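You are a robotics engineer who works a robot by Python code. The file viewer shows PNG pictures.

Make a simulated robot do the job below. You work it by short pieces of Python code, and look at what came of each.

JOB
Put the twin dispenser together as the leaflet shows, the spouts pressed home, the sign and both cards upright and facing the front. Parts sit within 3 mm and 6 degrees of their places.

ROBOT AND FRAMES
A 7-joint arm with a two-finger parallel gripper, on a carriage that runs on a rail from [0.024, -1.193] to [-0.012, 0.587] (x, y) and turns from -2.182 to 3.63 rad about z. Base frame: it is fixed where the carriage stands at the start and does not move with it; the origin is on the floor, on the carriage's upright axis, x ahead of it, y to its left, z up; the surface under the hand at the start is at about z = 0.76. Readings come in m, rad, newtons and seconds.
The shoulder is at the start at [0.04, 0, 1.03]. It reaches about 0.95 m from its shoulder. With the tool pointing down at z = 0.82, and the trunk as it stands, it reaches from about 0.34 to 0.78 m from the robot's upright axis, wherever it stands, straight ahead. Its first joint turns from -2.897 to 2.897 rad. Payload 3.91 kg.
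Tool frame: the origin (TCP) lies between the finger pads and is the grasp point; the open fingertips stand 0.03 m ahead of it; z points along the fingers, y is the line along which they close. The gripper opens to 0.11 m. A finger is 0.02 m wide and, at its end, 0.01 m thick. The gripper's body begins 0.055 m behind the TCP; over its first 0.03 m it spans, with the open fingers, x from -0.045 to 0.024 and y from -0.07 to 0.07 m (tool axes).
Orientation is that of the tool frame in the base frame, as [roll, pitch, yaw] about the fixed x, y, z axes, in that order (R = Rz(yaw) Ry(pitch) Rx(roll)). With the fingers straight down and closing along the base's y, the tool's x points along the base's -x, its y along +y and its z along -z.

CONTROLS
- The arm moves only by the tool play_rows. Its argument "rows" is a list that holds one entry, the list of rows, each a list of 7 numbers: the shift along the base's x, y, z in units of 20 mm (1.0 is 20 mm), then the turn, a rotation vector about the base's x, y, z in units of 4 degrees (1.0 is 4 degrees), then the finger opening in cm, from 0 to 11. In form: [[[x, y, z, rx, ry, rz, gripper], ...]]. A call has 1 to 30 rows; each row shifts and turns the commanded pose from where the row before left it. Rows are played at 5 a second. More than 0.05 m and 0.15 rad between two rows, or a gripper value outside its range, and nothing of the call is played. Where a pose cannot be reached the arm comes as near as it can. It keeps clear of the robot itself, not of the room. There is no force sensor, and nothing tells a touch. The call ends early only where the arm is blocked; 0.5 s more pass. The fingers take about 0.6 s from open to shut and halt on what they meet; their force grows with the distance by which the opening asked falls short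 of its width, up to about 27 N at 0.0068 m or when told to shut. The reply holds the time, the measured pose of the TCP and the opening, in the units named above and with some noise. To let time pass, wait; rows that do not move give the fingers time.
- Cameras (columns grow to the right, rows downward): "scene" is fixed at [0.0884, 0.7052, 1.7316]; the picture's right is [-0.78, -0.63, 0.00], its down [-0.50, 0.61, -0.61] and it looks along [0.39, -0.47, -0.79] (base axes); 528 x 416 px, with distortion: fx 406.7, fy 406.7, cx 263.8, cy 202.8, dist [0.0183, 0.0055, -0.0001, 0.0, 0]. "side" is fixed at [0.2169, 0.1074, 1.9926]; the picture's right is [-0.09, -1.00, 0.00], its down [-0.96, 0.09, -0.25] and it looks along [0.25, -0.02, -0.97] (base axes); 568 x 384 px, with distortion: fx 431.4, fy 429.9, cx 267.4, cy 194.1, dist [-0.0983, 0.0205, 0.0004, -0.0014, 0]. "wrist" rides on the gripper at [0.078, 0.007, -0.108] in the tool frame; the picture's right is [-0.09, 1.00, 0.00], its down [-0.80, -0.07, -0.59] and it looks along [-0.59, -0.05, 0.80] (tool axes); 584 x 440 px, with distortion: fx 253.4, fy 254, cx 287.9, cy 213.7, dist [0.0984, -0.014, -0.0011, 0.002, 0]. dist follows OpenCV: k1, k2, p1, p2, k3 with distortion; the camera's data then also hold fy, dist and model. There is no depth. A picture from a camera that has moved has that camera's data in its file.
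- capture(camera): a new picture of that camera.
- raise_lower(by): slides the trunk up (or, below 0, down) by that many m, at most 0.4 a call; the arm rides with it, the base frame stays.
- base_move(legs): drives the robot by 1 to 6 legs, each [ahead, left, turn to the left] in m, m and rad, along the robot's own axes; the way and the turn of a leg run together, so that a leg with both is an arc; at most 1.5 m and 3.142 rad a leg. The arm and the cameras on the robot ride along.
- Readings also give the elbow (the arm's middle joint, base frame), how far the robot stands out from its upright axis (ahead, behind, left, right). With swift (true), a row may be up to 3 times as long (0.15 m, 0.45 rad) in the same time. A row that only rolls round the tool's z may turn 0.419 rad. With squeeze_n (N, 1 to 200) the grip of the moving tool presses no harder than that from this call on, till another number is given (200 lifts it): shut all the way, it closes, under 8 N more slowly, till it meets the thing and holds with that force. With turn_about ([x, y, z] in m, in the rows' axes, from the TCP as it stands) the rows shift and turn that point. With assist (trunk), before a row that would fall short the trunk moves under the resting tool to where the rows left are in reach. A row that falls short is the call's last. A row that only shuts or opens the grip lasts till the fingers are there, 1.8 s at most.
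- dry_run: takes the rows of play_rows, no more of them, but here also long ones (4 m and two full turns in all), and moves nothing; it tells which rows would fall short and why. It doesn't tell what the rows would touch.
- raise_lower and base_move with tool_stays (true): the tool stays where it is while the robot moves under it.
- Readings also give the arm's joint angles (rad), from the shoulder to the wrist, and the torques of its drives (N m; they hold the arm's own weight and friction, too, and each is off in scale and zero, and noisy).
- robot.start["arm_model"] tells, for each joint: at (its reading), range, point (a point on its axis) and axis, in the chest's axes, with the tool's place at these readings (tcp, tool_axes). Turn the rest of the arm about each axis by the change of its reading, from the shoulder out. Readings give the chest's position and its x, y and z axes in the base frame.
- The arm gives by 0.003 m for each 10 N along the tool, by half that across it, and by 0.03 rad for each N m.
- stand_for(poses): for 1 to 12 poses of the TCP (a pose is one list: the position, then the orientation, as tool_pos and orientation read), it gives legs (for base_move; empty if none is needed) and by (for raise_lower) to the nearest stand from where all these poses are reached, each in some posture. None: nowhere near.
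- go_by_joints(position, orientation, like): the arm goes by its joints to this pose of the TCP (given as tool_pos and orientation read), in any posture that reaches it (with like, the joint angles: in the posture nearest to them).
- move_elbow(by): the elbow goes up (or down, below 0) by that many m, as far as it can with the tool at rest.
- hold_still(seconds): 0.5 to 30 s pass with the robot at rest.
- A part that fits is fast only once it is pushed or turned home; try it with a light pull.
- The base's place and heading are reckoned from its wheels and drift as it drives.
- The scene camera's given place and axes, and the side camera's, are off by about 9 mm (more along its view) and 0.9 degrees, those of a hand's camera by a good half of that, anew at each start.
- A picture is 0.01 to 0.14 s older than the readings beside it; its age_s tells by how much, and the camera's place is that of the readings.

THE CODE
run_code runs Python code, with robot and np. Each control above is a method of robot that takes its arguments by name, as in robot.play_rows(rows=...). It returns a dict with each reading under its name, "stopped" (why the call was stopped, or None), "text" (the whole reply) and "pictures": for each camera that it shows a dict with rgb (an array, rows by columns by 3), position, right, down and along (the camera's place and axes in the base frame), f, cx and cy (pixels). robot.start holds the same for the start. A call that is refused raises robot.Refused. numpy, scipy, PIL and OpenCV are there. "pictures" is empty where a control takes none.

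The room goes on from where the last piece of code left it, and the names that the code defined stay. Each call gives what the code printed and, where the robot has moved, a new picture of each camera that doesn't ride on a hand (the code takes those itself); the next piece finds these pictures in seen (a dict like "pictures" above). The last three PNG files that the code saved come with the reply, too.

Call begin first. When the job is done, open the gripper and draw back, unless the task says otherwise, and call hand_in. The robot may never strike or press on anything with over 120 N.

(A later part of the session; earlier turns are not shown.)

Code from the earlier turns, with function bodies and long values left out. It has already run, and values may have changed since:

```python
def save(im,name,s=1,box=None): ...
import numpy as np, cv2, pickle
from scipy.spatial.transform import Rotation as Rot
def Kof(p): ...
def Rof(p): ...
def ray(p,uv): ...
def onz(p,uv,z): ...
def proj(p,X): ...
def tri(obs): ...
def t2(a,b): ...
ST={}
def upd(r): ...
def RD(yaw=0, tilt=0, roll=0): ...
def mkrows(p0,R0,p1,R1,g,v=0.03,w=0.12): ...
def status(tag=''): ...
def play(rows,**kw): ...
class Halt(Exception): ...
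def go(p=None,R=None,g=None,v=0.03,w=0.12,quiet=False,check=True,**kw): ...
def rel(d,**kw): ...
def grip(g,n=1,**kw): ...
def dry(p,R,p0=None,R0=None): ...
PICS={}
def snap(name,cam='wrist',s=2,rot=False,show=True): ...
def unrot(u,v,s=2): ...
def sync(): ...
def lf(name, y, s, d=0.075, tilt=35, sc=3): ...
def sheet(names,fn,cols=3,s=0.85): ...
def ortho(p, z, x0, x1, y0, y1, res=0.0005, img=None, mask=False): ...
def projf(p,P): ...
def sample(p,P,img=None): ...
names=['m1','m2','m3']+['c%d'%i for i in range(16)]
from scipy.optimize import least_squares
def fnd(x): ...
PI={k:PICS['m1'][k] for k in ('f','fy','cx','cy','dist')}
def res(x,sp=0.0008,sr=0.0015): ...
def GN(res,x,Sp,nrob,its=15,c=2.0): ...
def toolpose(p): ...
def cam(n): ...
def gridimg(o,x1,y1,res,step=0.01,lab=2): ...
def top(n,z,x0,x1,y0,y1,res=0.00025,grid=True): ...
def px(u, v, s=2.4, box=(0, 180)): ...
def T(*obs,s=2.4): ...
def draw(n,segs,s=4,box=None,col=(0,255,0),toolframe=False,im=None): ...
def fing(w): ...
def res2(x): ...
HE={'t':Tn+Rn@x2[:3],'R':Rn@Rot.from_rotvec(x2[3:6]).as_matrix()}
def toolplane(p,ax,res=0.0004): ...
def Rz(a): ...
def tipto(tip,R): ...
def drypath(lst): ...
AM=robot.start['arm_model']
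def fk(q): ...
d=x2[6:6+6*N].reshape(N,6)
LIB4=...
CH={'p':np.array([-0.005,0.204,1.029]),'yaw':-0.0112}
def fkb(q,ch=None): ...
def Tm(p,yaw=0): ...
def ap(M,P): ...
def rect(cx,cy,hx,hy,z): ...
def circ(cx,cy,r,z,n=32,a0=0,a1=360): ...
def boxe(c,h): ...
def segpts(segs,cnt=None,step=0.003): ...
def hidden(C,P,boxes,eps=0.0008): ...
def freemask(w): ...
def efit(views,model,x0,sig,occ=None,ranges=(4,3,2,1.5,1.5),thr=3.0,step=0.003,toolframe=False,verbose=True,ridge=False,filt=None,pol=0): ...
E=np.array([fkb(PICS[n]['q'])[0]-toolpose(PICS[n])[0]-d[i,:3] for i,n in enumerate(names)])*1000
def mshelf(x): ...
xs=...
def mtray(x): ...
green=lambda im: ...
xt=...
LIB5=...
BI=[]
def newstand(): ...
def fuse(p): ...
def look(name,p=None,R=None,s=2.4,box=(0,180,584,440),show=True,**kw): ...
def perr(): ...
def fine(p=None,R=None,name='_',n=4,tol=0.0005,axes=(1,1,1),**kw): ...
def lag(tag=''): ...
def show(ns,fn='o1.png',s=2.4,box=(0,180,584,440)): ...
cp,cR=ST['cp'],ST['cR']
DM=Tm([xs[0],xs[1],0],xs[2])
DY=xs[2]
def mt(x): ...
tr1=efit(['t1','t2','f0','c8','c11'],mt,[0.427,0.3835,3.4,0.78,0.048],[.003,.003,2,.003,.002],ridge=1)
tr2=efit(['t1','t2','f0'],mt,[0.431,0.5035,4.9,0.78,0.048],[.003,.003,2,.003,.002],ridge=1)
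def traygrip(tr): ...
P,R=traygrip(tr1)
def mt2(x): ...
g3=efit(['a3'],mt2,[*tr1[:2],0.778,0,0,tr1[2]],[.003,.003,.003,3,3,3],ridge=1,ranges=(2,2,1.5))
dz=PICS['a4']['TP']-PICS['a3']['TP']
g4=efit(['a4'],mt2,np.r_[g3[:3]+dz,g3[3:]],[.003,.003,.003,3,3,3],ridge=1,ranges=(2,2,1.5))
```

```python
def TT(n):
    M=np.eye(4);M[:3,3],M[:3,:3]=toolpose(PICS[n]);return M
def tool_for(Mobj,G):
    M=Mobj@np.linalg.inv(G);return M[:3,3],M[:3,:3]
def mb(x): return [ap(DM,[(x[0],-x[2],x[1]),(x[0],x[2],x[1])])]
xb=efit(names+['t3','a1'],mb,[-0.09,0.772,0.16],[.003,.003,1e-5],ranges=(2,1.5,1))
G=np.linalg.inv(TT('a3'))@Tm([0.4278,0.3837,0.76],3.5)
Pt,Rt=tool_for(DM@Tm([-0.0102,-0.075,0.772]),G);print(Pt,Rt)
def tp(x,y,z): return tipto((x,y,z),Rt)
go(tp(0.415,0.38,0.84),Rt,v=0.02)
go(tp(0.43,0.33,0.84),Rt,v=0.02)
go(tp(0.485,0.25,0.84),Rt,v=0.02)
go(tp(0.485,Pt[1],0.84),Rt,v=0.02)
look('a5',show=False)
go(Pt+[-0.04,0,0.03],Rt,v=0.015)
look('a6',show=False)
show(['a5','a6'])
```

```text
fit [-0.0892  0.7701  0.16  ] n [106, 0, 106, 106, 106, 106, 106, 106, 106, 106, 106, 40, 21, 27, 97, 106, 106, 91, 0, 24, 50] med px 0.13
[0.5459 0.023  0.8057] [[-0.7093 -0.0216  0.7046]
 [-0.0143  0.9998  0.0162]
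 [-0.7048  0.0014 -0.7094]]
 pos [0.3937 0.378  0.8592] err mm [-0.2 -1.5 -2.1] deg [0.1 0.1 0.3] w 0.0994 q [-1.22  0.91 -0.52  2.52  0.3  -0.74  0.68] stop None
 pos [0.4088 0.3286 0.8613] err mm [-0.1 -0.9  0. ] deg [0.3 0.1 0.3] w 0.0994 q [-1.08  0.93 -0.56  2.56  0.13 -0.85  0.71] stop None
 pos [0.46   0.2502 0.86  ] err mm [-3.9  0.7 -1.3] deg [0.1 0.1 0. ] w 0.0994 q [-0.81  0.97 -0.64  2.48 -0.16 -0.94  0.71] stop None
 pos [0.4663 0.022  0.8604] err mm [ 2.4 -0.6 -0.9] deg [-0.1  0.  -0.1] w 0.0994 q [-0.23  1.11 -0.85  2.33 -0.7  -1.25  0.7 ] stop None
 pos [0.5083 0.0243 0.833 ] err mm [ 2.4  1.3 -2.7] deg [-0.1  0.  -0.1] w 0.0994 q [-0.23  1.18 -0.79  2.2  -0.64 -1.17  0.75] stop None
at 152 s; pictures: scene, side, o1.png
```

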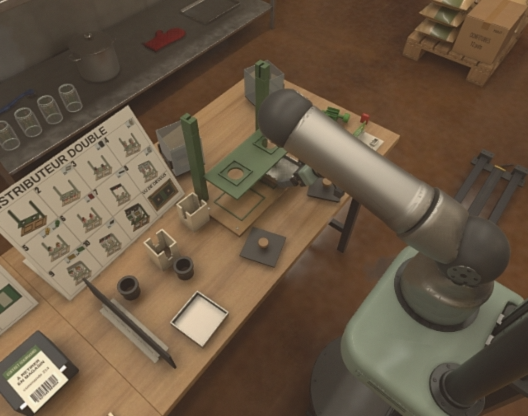

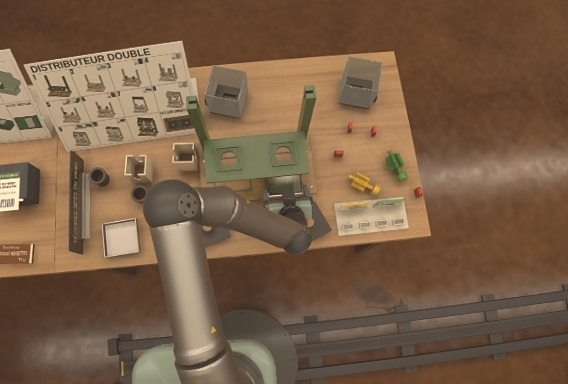

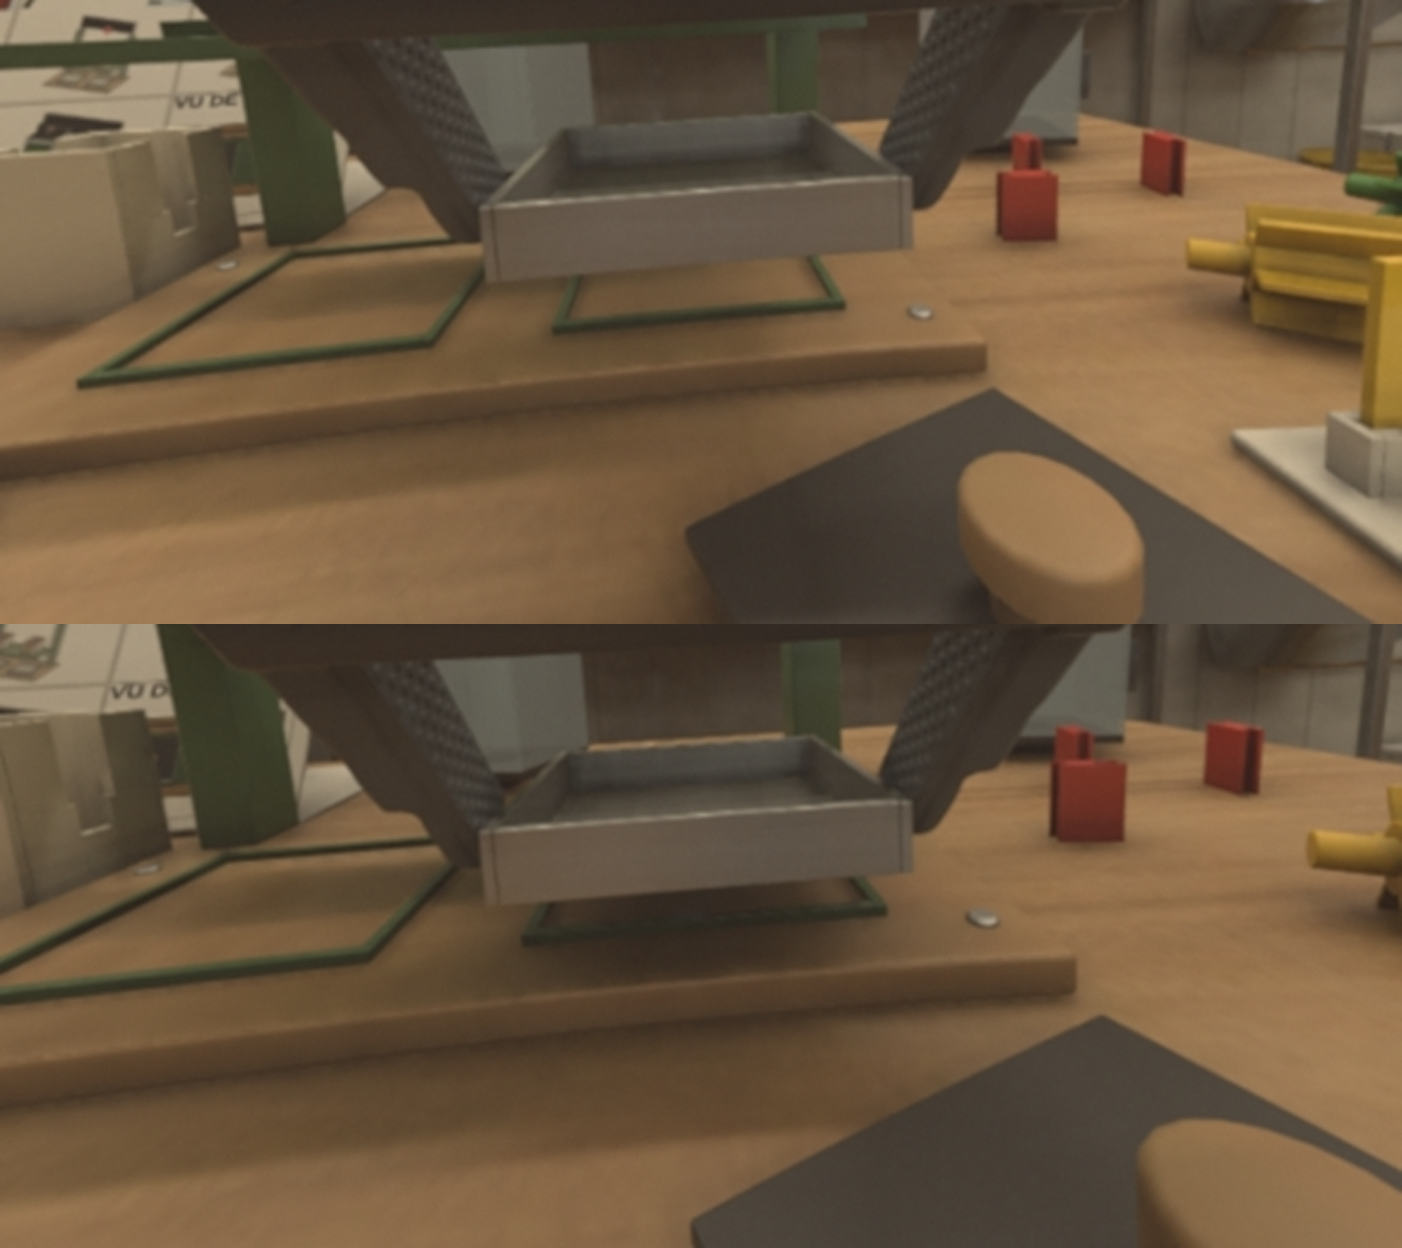

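```python
go(Pt+[-0.015,0,0.012],v=0.01)
fine(Pt+[0,0,0.008],Rt,'a7',v=0.008);lag()
def mrim(x): 
    M=DM@Tm(x[:3]);return [ap(M,rect(-0.0102,s*0.075,0.0524,0.0524,0.775)) for s in(1,-1)]
def trayocc(n): return [(TT(n)@G@Tm([0,0,0.009]),(0.05,0.05,0.009))]
for n in ('a5','a6','a7'): efit([n],mrim,[0,0,0],[.003]*3,occ=lambda x:trayocc(n),ridge=1,filt=green,thr=2,ranges=(2,2,1.5))
im=draw('a7',mrim([0,0,0]),4,(130,190,470,330));im=draw('a7',[ap(TT('a7')@G,s) for s in boxe((0,0,0.009),(0.05,0.05,0.009))],4,(130,190,470,330),col=(255,0,0),im=im)
save(np.vstack([im,draw('a7',[],4,(130,190,470,330))]),'o1.png')
```

```text
pos [0.5337 0.0223 0.8168] err mm [ 2.8 -0.7 -0.9] deg [-0.2  0.  -0.2] w 0.0994 q [-0.23  1.22 -0.76  2.11 -0.63 -1.12  0.78] stop None
fine a7 [0.5449 0.022  0.8134] off mm [-1.1 -1.1 -0.3] deg [-0.14  0.2  -0.23] it 3 w 0.0994
 at [0.5449 0.022  0.8134] off mm [-1.1 -1.1 -0.3] deg [-0.14  0.2  -0.23] w 0.0994 tau [ -0.11 -19.92  -7.68  -1.32   0.66  -0.64   0.04]
fit [ 0.0006 -0.0002  0.0004] n [177] med px 0.25
fit [ 0.0016  0.0006 -0.0015] n [138] med px 0.37
fit [ 0.0043  0.0029 -0.0009] n [99] med px 0.31
at 158 s; pictures: scene, side, o1.png
```

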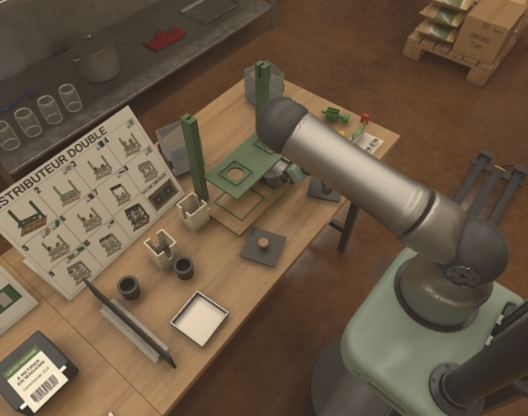

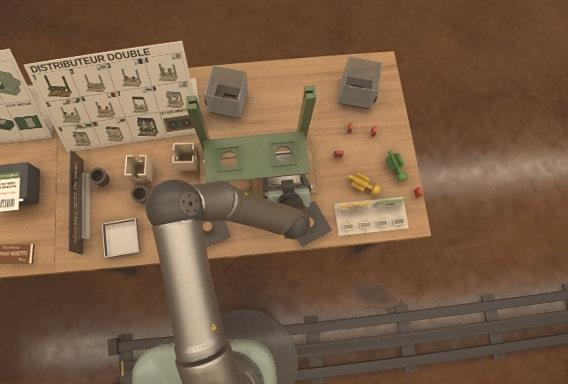

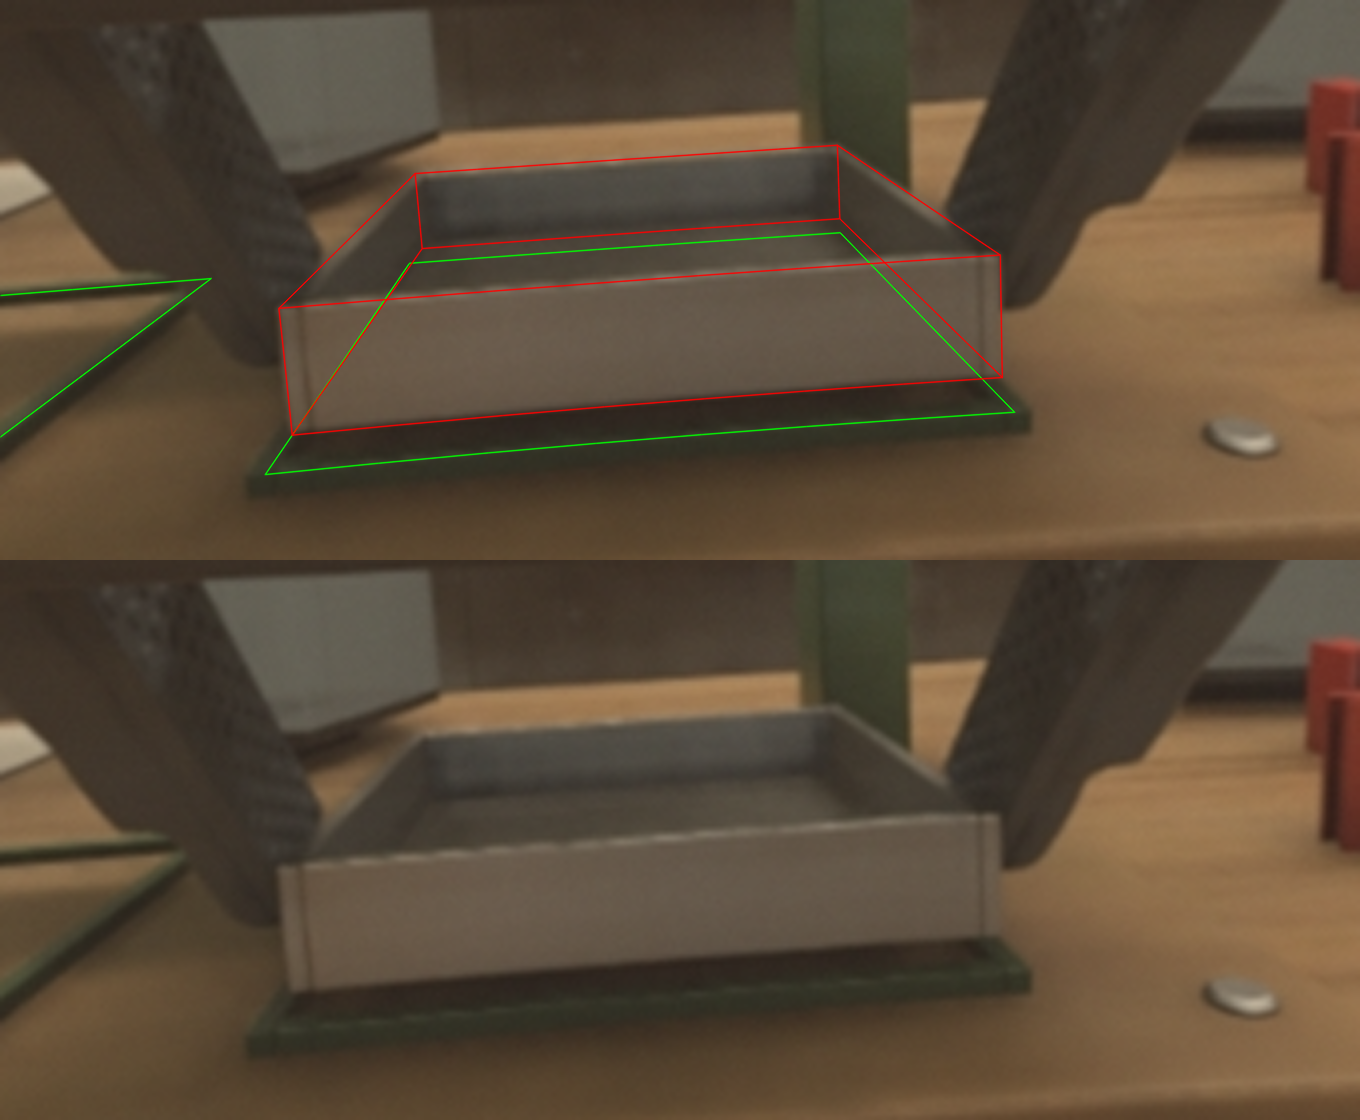

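```python
for i in range(6):
    e,w=perr()
    if np.abs(e[:2]).max()<0.0004: break
    k=0.6
    play([[*(k*e/0.02),*(0.5*np.degrees(w)/4),ST['g']*100]]);look('_',show=False)
    p=PICS['_'];print('cmd',(k*e*1000).round(1),'->',(-perr()[0]*1000).round(1),np.degrees(-perr()[1]).round(2),'read',((p['tcp']-ST['cp'])*1000).round(1),'fk',((fkb(p['q'])[0]+np.mean(BI,0)-ST['cp'])*1000).round(1),p['q'])
```

```text
cmd [0.6 0.6 0.2] -> [-0.2 -0.4 -0.4] [-0.11  0.21 -0.16] read [-0.5 -0.3 -0.8] fk [ 0.4 -0.2 -0.1] [-0.229  1.22  -0.766  2.07  -0.637 -1.087  0.81 ]
at 159 s; pictures: scene, side
```

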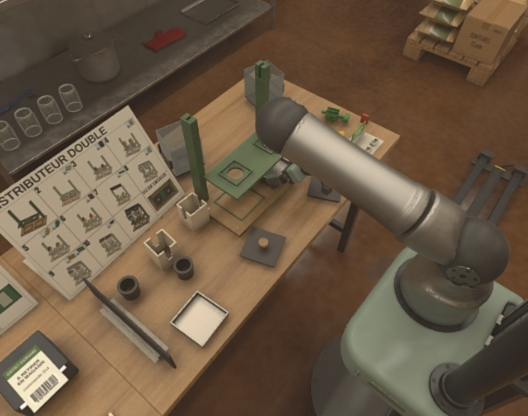

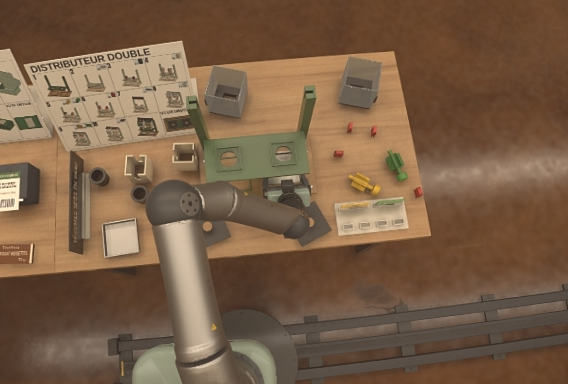

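```python
def fine(p=None,R=None,name='_',n=6,tol=0.0005,axes=(1,1,1),**kw):
    look(name,p,R,show=False,**kw)
    for i in range(n):
        e,w=perr();e=e*np.array(axes)
        if np.abs(e).max()<tol and np.degrees(np.abs(w).max())<0.3: break
        k=0.8 if i==0 else 0.55
        w=w*(np.degrees(np.abs(w))>0.15)
        play([[*(k*e/0.02),*(0.7*k*np.degrees(w)/4),ST['g']*100]]);look(name,show=False)
    e,w=perr();print('fine',name,ST['ep'].round(4),'off mm',(-e*1000).round(1),'deg',np.degrees(-w).round(2),'it',i,'w',ST['w'])
fine(Pt+[0,0,0.0045],Rt,'a8',v=0.002);lag()
look('a9',Pt+[0,0,0.0005],Rt,show=False,v=0.002);lag()
save(np.vstack([draw(n,[],4,(130,190,470,330)) for n in('a8','a9')]),'o1.png')
```

```text
fine a8 [0.5457 0.0233 0.8106] off mm [-0.2  0.3  0.4] deg [-0.09 -0.14  0.11] it 4 w 0.0994
 at [0.5457 0.0233 0.8106] off mm [-0.2  0.3  0.4] deg [-0.09 -0.14  0.11] w 0.0994 tau [  0.08 -19.35  -7.34  -1.4    0.73  -0.69  -0.05]
 at [0.5462 0.0237 0.8094] off mm [0.3 0.7 3.2] deg [ 0.05 -0.35  0.16] w 0.0994 tau [  0.   -16.03  -5.51  -0.3   -0.03   0.32   0.01]
at 165 s; pictures: scene, side, o1.png
```

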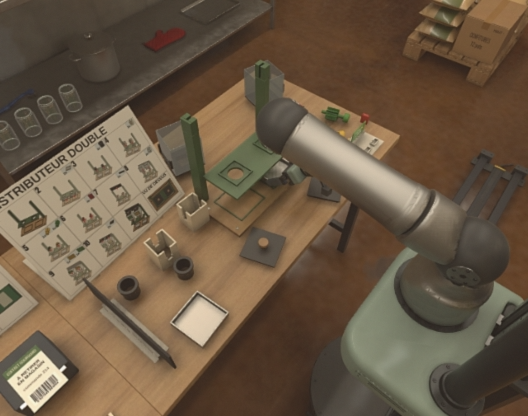

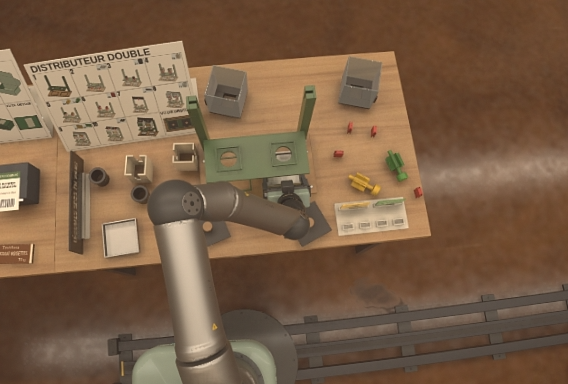

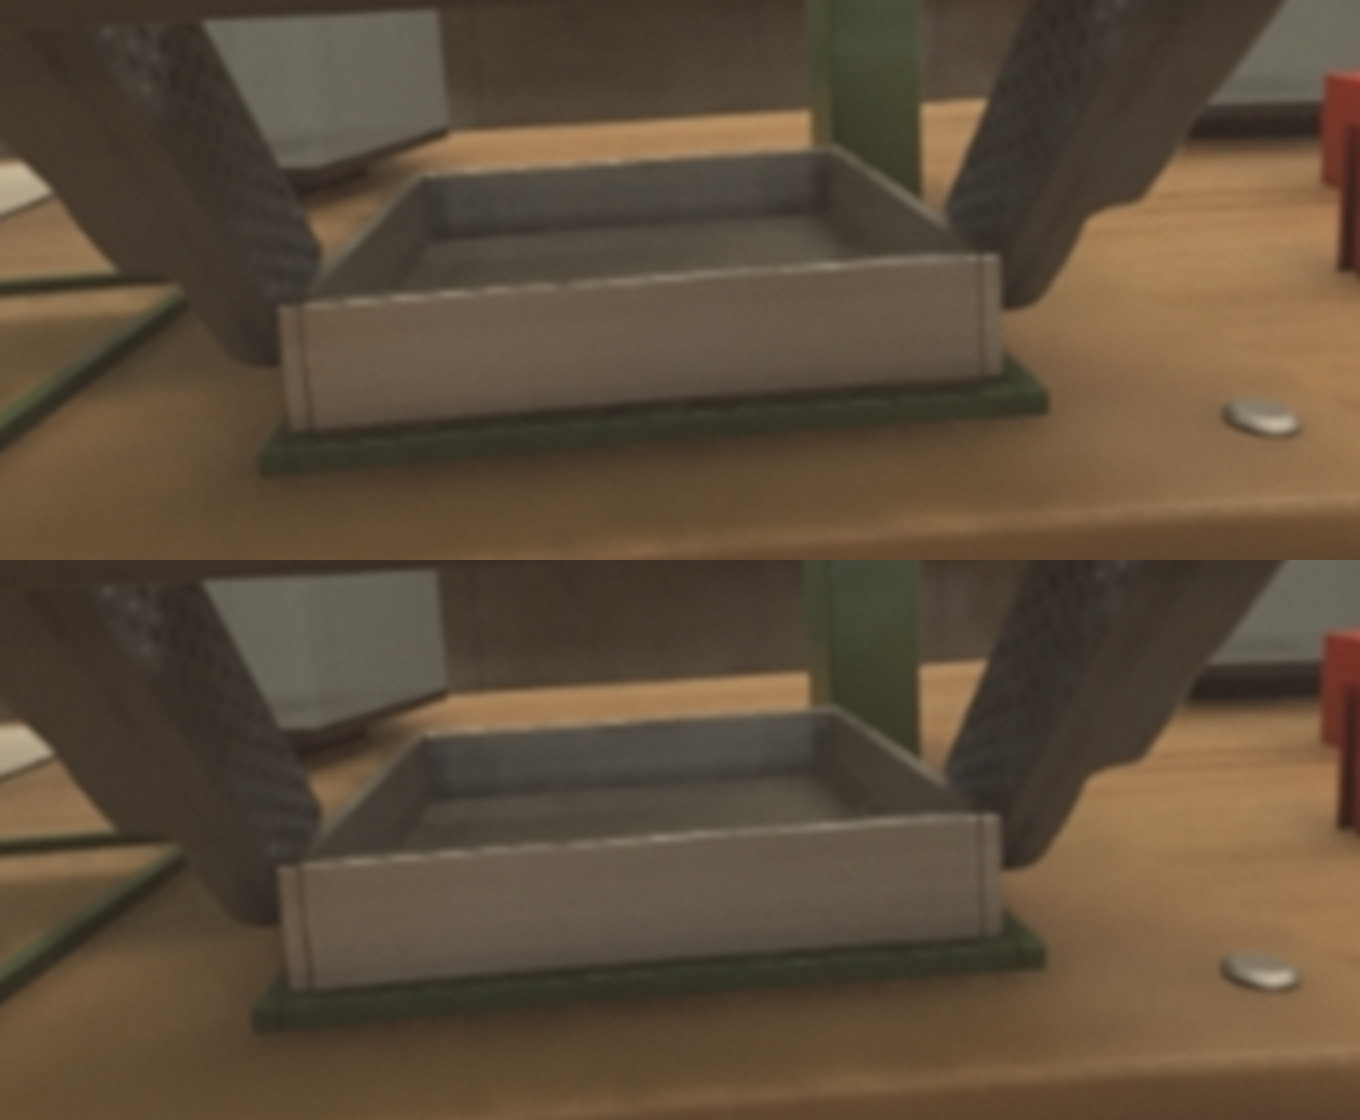

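```python
def tr_in(name):
    return np.linalg.inv(DM)@TT(name)@G
look('a10',Pt+[0,-0.0012,0.0010],Rt,show=False,v=0.001);lag();print(tr_in('a10')[:3,3])
if perr()[0][2]<-0.0015:
    look('a11',Pt+[0.0015,-0.0008,0.0010],Rt,show=False,v=0.001);lag();print(tr_in('a11')[:3,3])
else: look('a11',show=False)
save(np.vstack([draw(n,[],4,(130,190,470,330)) for n in('a10','a11')]),'o1.png')
```

```text
at [0.5461 0.0236 0.8093] off mm [0.1 1.8 2.6] deg [ 0.05 -0.35  0.15] w 0.0994 tau [  0.13 -15.83  -5.25  -0.23   0.04   0.31   0.01]
[-0.0099 -0.0743  0.7759]
 at [0.5467 0.0223 0.8092] off mm [-0.8  0.1  2.5] deg [ 0.02 -0.21  0.15] w 0.0994 tau [ -0.13 -17.58  -6.31  -1.38   0.44  -0.08  -0.01]
[-0.0094 -0.0756  0.7757]
at 167 s; pictures: scene, side, o1.png
```

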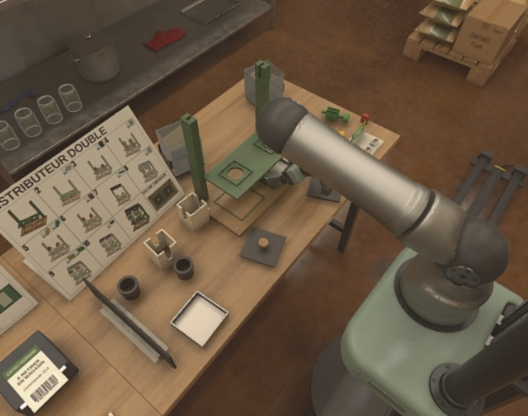

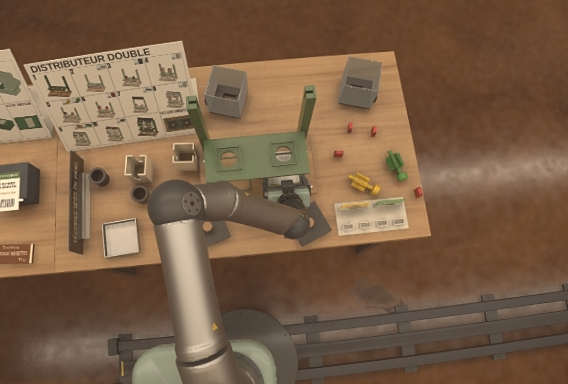

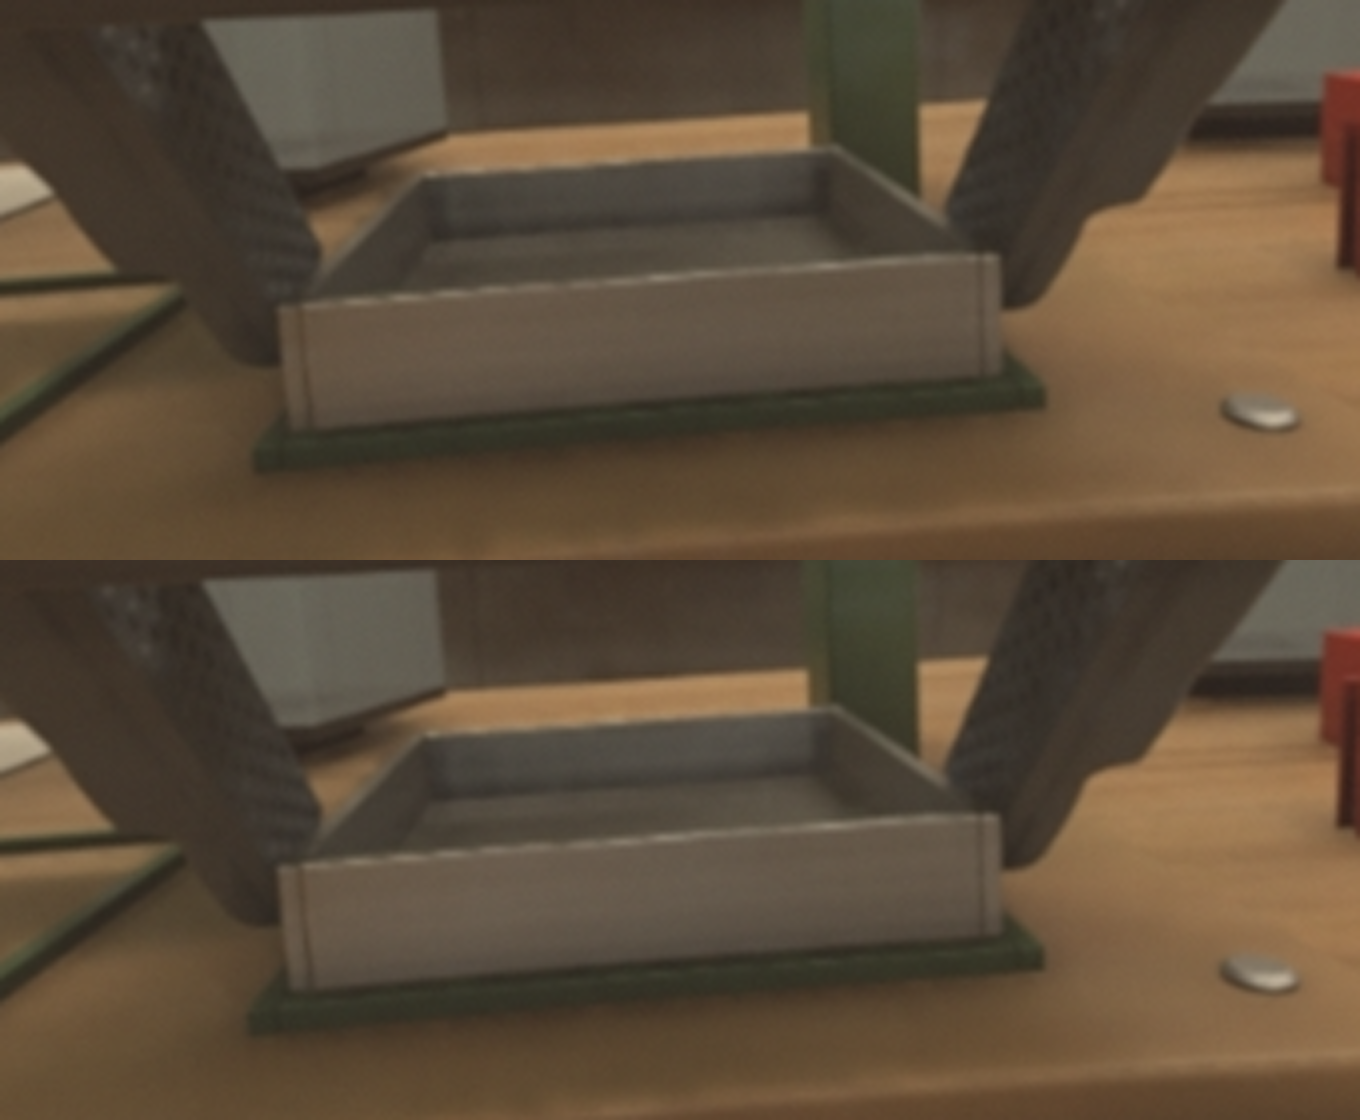

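```python
def jac(q):
    M=np.eye(4);A_=[];P_=[]
    for a,pt,ax,qq in zip(AM['at'],AM['point'],AM['axis'],q):
        ax=np.array(ax)/np.linalg.norm(ax);A_.append(M[:3,:3]@ax);P_.append(M[:3,:3]@pt+M[:3,3])
        R=Rot.from_rotvec(ax*(qq-a)).as_matrix();A=np.eye(4);A[:3,:3]=R;A[:3,3]=np.array(pt)-R@pt;M=M@A
    t=M[:3,:3]@AM['tcp']+M[:3,3]
    return np.array([np.r_[np.cross(a,t-p),a] for a,p in zip(A_,P_)])
def wrench(dt,q=None):
    J=jac(ST['q'] if q is None else q);W=np.array([1,1,1,1,3,3,3.])
    return np.linalg.lstsq(J*W[:,None],-np.array(dt)*W,rcond=None)[0]
t8=np.array([0.08,-19.35,-7.34,-1.4,0.73,-0.69,-0.05])
for t in ([0,-16.03,-5.51,-0.3,-0.03,0.32,0.01],[0.13,-15.83,-5.25,-0.23,0.04,0.31,0.01],[-0.13,-17.58,-6.31,-1.38,0.44,-0.08,-0.01]):
    print(wrench(np.array(t)-t8))
def side(n,M,u0,u1,z0,z1,res=0.0001):
    # picture mapped on the plane x=0 of frame M (u along its -y)
    U,Z=np.meshgrid(np.arange(u1,u0,-res),np.arange(z1,z0,-res));P=ap(M,np.stack([U*0,U,Z],-1))
    return gridimg(sample(cam(n),P),z1,u1,res,step=0.005,lab=1)
M=DM@Tm([-0.064,0,0])
save(np.vstack([side(n,M,-0.14,-0.01,0.765,0.80) for n in('a6','a7','a8','a11')]),'o1.png')
```

```text
[-0.3085 -0.3801  6.4482  0.1008 -0.4487  0.1693]
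[-0.0837 -0.4237  7.3398  0.1225 -0.2211  0.2125]
[-1.8485 -0.0507  4.3181  0.1219 -0.3136  0.1626]
at 167 s; pictures: o1.png
```

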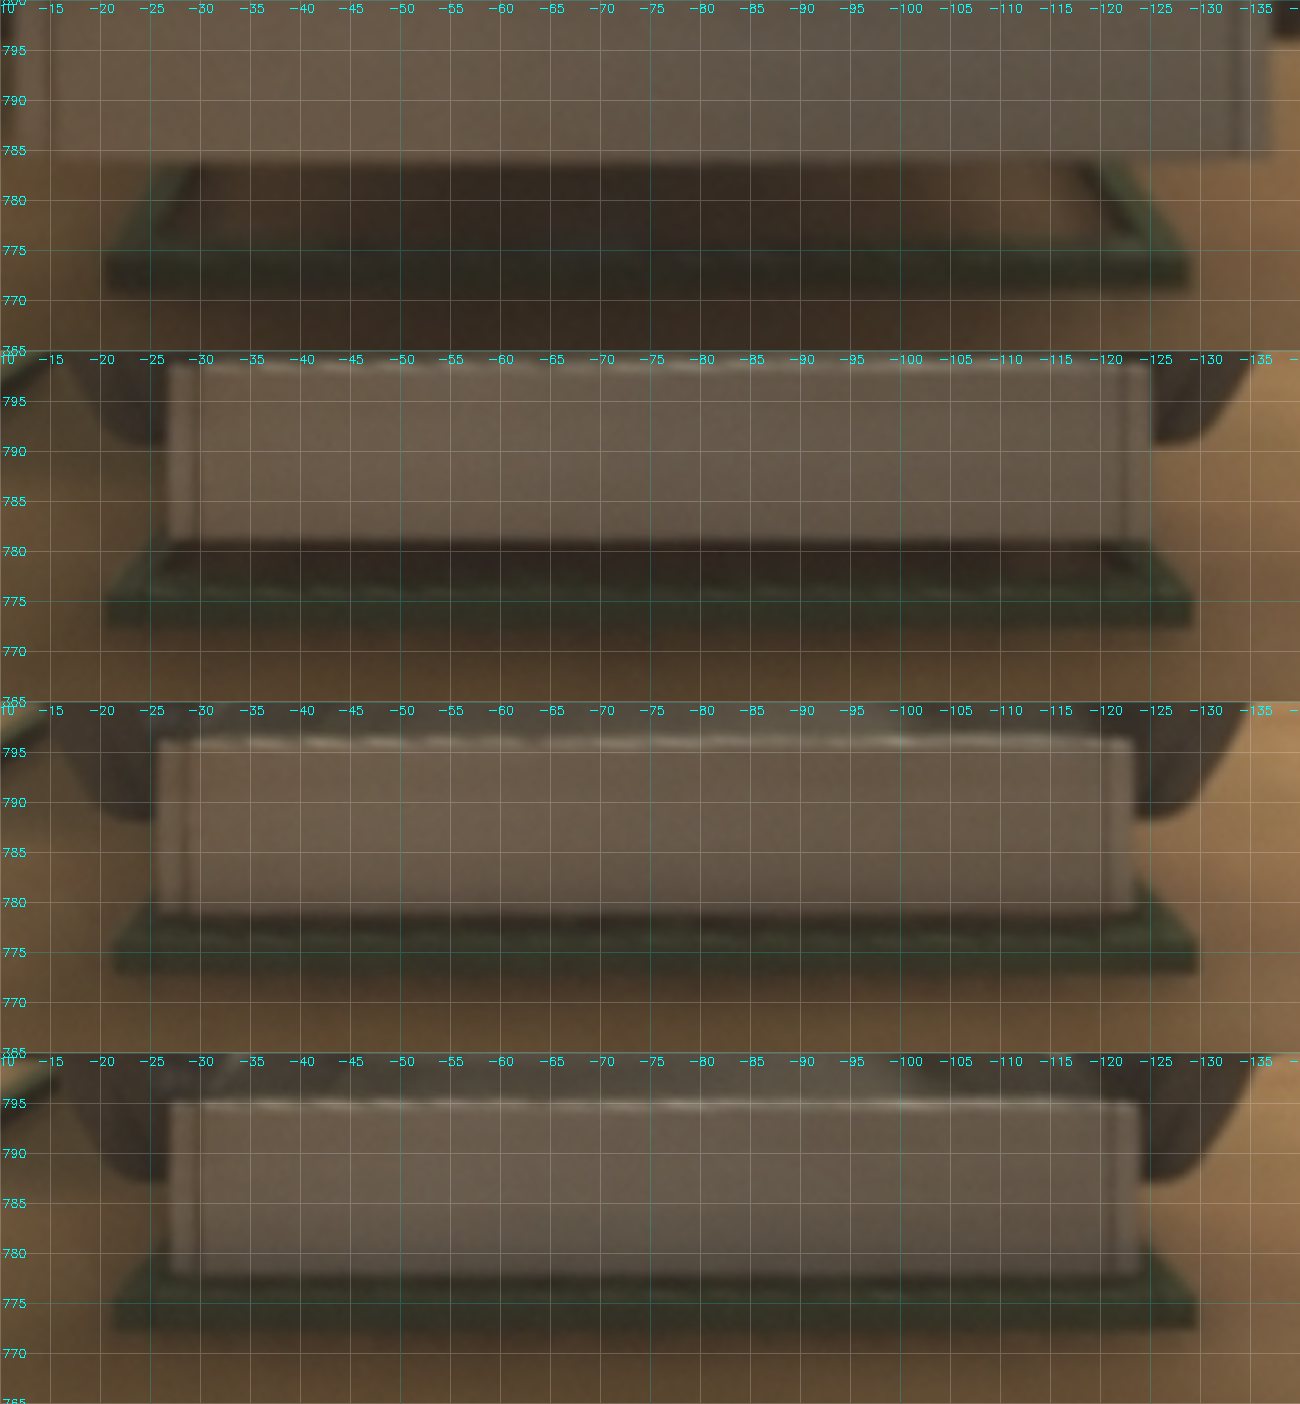

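```python
fine(Pt+[-0.0013,0,0.005],Rt,'a12',v=0.002,tol=0.0004);t0=ST['tau'].copy();print(tr_in('a12')[:3,3],Rot.from_matrix(tr_in('a12')[:3,:3]).as_euler('xyz',degrees=True))
look('a13',Pt+[-0.0013,0,0.001],Rt,show=False,v=0.001);lag();print(tr_in('a13')[:3,3],wrench(ST['tau']-t0))
save(np.vstack([side(n,M,-0.14,-0.01,0.765,0.80) for n in('a12','a13')]),'o1.png')
```

```text
fine a12 [0.5449 0.0229 0.8106] off mm [ 0.3 -0.1 -0.1] deg [-0.04 -0.17  0.16] it 3 w 0.0994
[-0.0111 -0.075   0.7771] [-0.041  -0.1706  0.1612]
 at [0.5446 0.0221 0.809 ] off mm [-0.  -1.   2.3] deg [ 0.02 -0.17  0.18] w 0.0994 tau [ -0.68 -17.47  -5.24  -0.92   0.11  -0.15   0.01]
[-0.0114 -0.0758  0.7755] [-0.7756 -1.1296  6.1594  0.0444  0.0106  0.0957]
at 173 s; pictures: scene, side, o1.png
```

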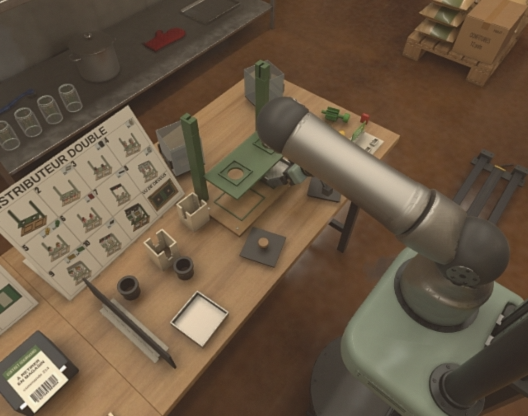

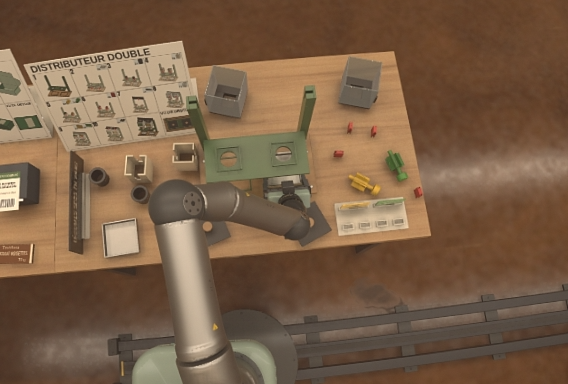

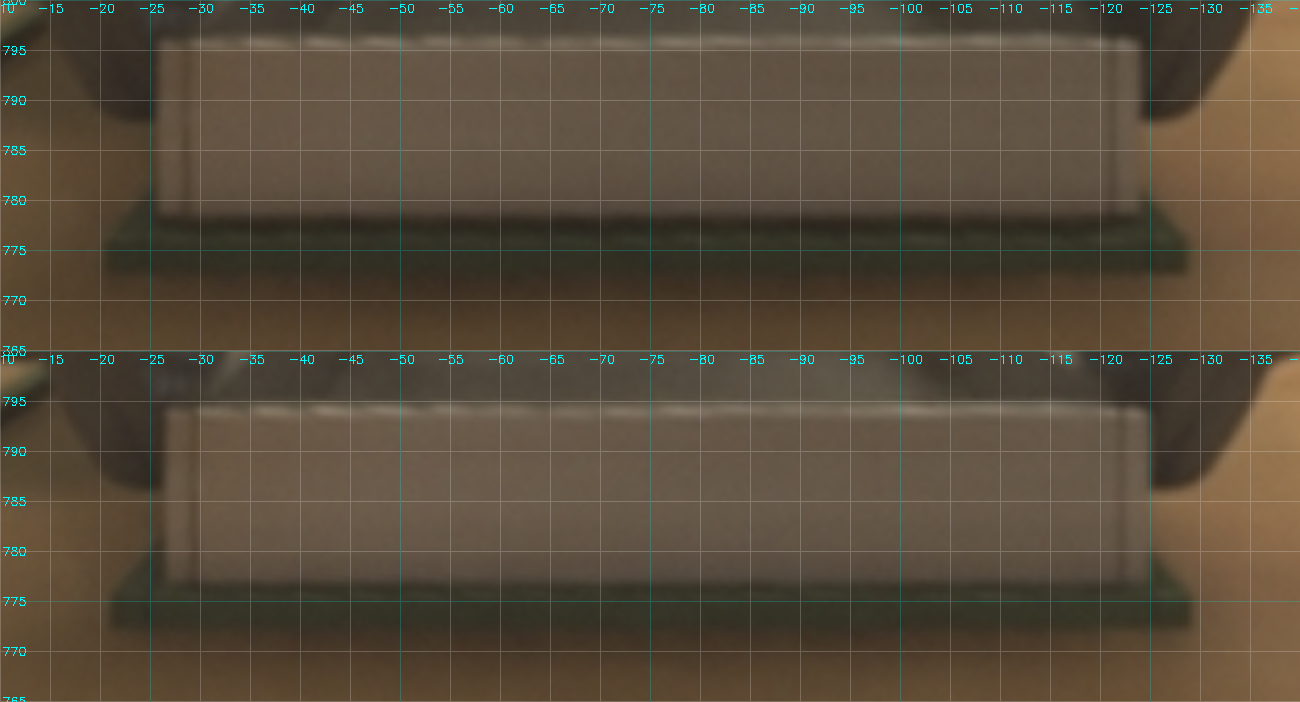

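```python
def Rm(rx=0,ry=0,rz=0):
    M=np.eye(4);M[:3,:3]=Rot.from_euler('xyz',[rx,ry,rz],degrees=True).as_matrix();return M
def traypose(yc,d,rx=0,ry=0):
    c=np.array([-0.05,-0.05,0])
    return tool_for(DM@Tm(np.array([-0.0104,yc,0.7725])+c+d)@Rm(rx,ry)@Tm(-c),G)
def rep(n,t0=None):
    m=tr_in(n);print(n,(m[:3,3]*1000).round(1),Rot.from_matrix(m[:3,:3]).as_euler('xyz',degrees=True).round(2),'F',wrench(ST['tau']-t0).round(2) if t0 is not None else '')
def seat_tray(yc,tag):
    fine(*traypose(yc,[0.0015,0.0015,0.005],1.5,-2.5),tag+'1',v=0.002,w=0.02,tol=0.0006);t0=ST['tau'].copy();rep(tag+'1')
    look(tag+'2',*traypose(yc,[0.0015,0.0015,0.0005],1.5,-2.5),show=False,v=0.002);rep(tag+'2',t0)
    look(tag+'3',*traypose(yc,[-0.0015,-0.0015,0.0005],1.5,-2.5),show=False,v=0.002);rep(tag+'3',t0)
    look(tag+'4',*traypose(yc,[-0.001,-0.001,0.0],0,0),show=False,v=0.002,w=0.012);rep(tag+'4',t0)
    save(np.vstack([side(tag+k,DM@Tm([-0.064,0,0]),yc-0.065,yc+0.065,0.765,0.80) for k in '1234']),'o1.png')
seat_tray(-0.075,'b')
```

```text
fine b1 [0.5461 0.0231 0.8121] off mm [ 0.3 -0.5 -0.2] deg [-0.12 -0.13 -0.01] it 1 w 0.0994
b1 [ -8.6 -74.1 780.9] [ 1.38 -2.63  0.  ] F 
b2 [ -8.7 -74.  777.7] [ 1.39 -2.67 -0.04] F [ 0.96 -0.85  0.05  0.16  0.13  0.18]
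b3 [ -9.2 -75.2 776.5] [ 1.42 -2.9   0.16] F [ 3.74  2.18  0.25  0.06 -0.05  0.06]
b4 [ -9.1 -75.  773.1] [-0.17 -0.28  0.06] F [ 3.42  0.92  0.16  0.01 -0.2  -0.02]
at 180 s; pictures: scene, side, o1.png
```

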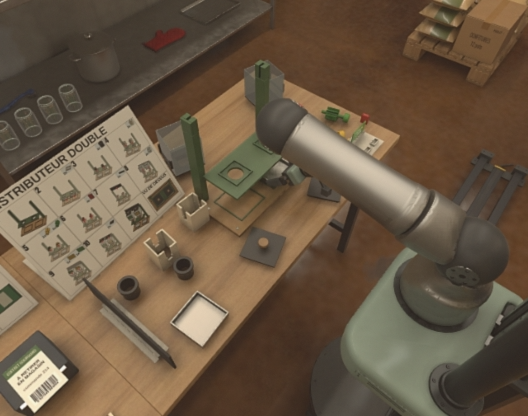

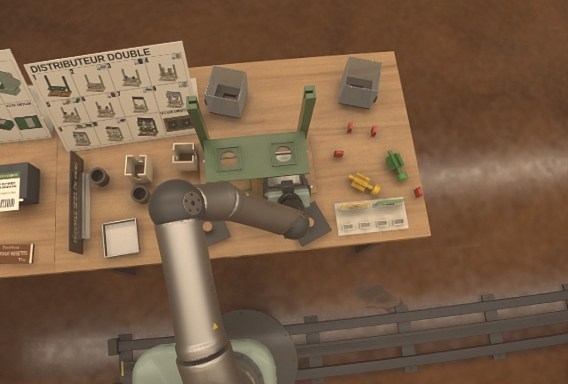

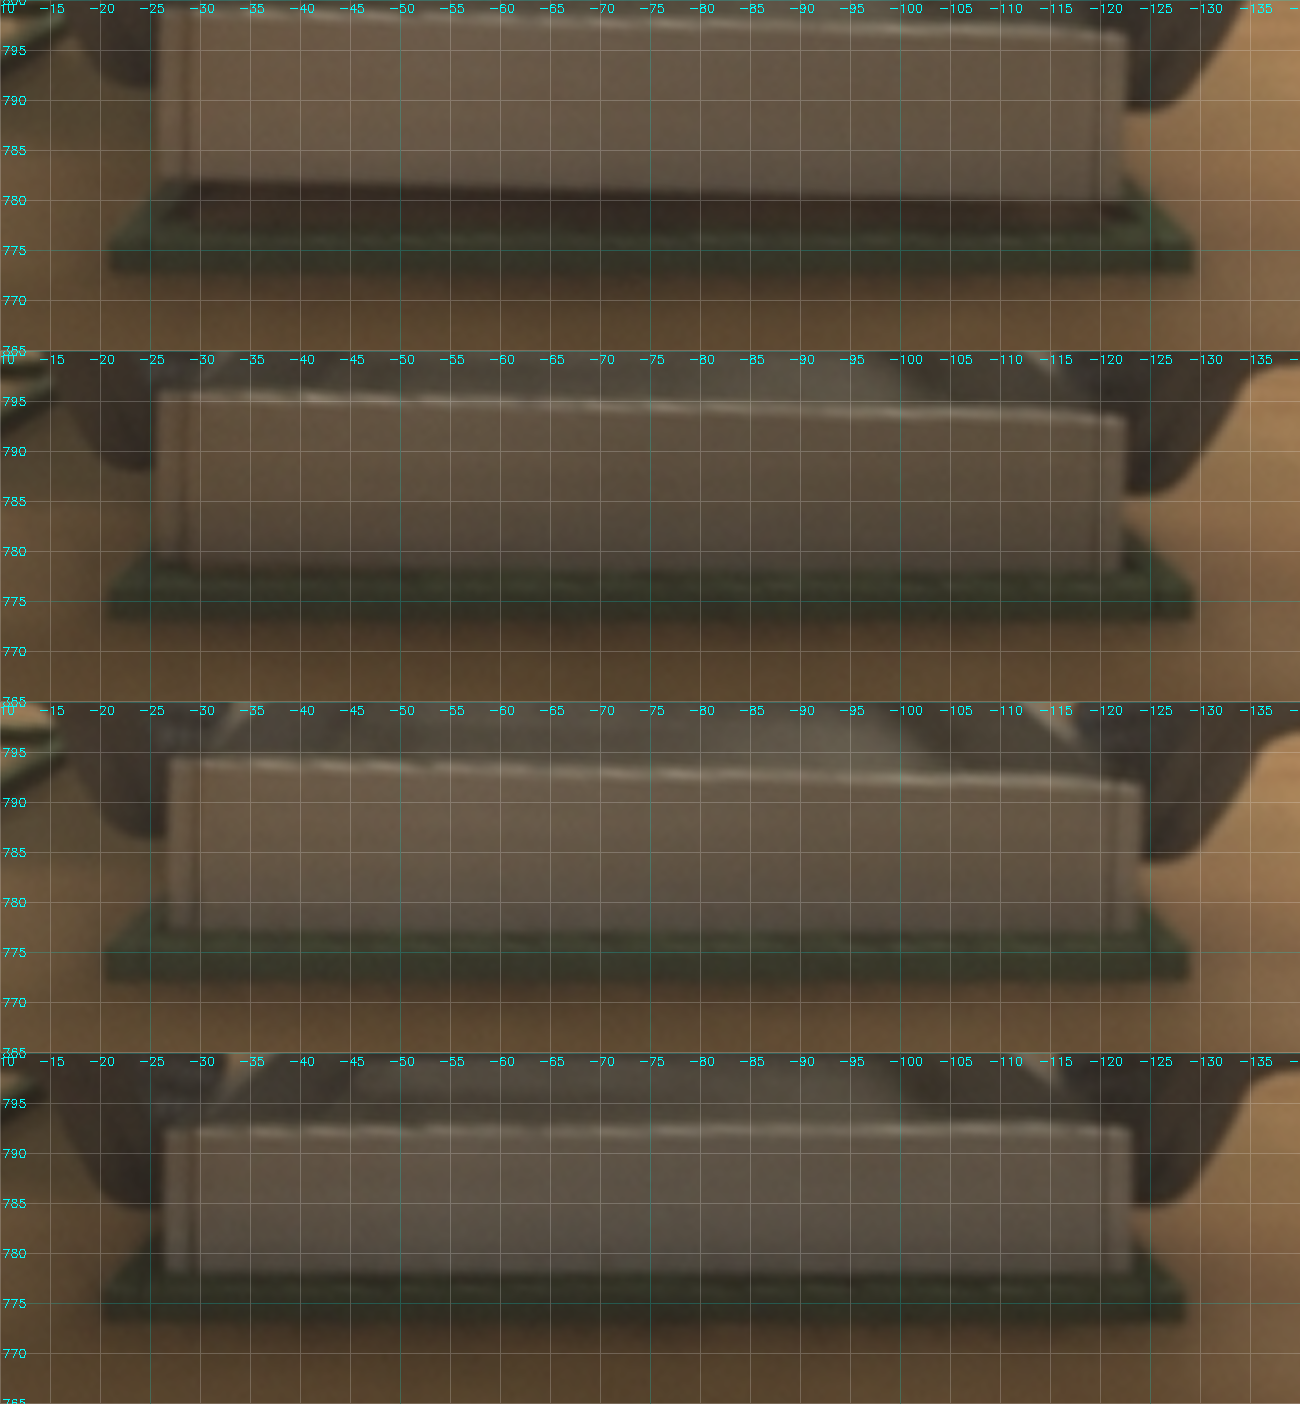

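```python
go(*traypose(-0.075,[0.001,0,-0.0003]),v=0.002,quiet=True)
grip(0.11,3)
rel([-0.015,0,0.02],v=0.01);rel([-0.045,0,0.03],v=0.02)
look('b5',show=False)
xx=efit(['b5'],mt2,[*ap(DM,[-0.009,-0.075,0.79]),0,0,DY],[.003,.003,.003,3,3,3],ridge=1,ranges=(2,2,1.5));print(ap(np.linalg.inv(DM),xx[:3]))
Rt=RD(1,45)
go(tp(0.49,0.25,0.86),Rt,quiet=True);go(tp(0.43,0.38,0.86),Rt,quiet=True)
P,R=traygrip(tr2)
go(P+[0.01,0,0.08],R)
fine(P+[0,0,0.035],R,'a1')
save(np.vstack([draw('b5',[],2.4),draw('a1',mt(tr2),2.4)]),'o1.png')
```

```text
grip -> 0.11
 pos [0.5339 0.022  0.8255] err mm [ 2.2 -1.1 -0.4] deg [-0.3  0.1  0.1] w 0.11 q [-0.23  1.19 -0.78  2.12 -0.65 -1.11  0.79] stop None
 pos [0.4872 0.0225 0.8561] err mm [ 0.5 -0.6  0.2] deg [-0.2  0.1  0.2] w 0.11 q [-0.24  1.12 -0.83  2.27 -0.69 -1.2   0.73] stop None
fit [ 0.5963  0.0244  0.7905  0.3629 -0.4121  2.1755] n [127] med px 0.27
[-0.0128 -0.0746  0.7905]
 pos [0.3883 0.5    0.8738] err mm [-0.2  0.3  0.1] deg [-0.1 -0.  -0. ] w 0.11 q [-1.56  0.93 -0.65  2.31  0.5  -0.4   0.63] stop None
fine a1 [0.3792 0.4993 0.8284] off mm [ 0.7 -0.4 -0.3] deg [-0.11 -0.07 -0.09] it 5 w 0.11
at 196 s; pictures: scene, side, o1.png
```

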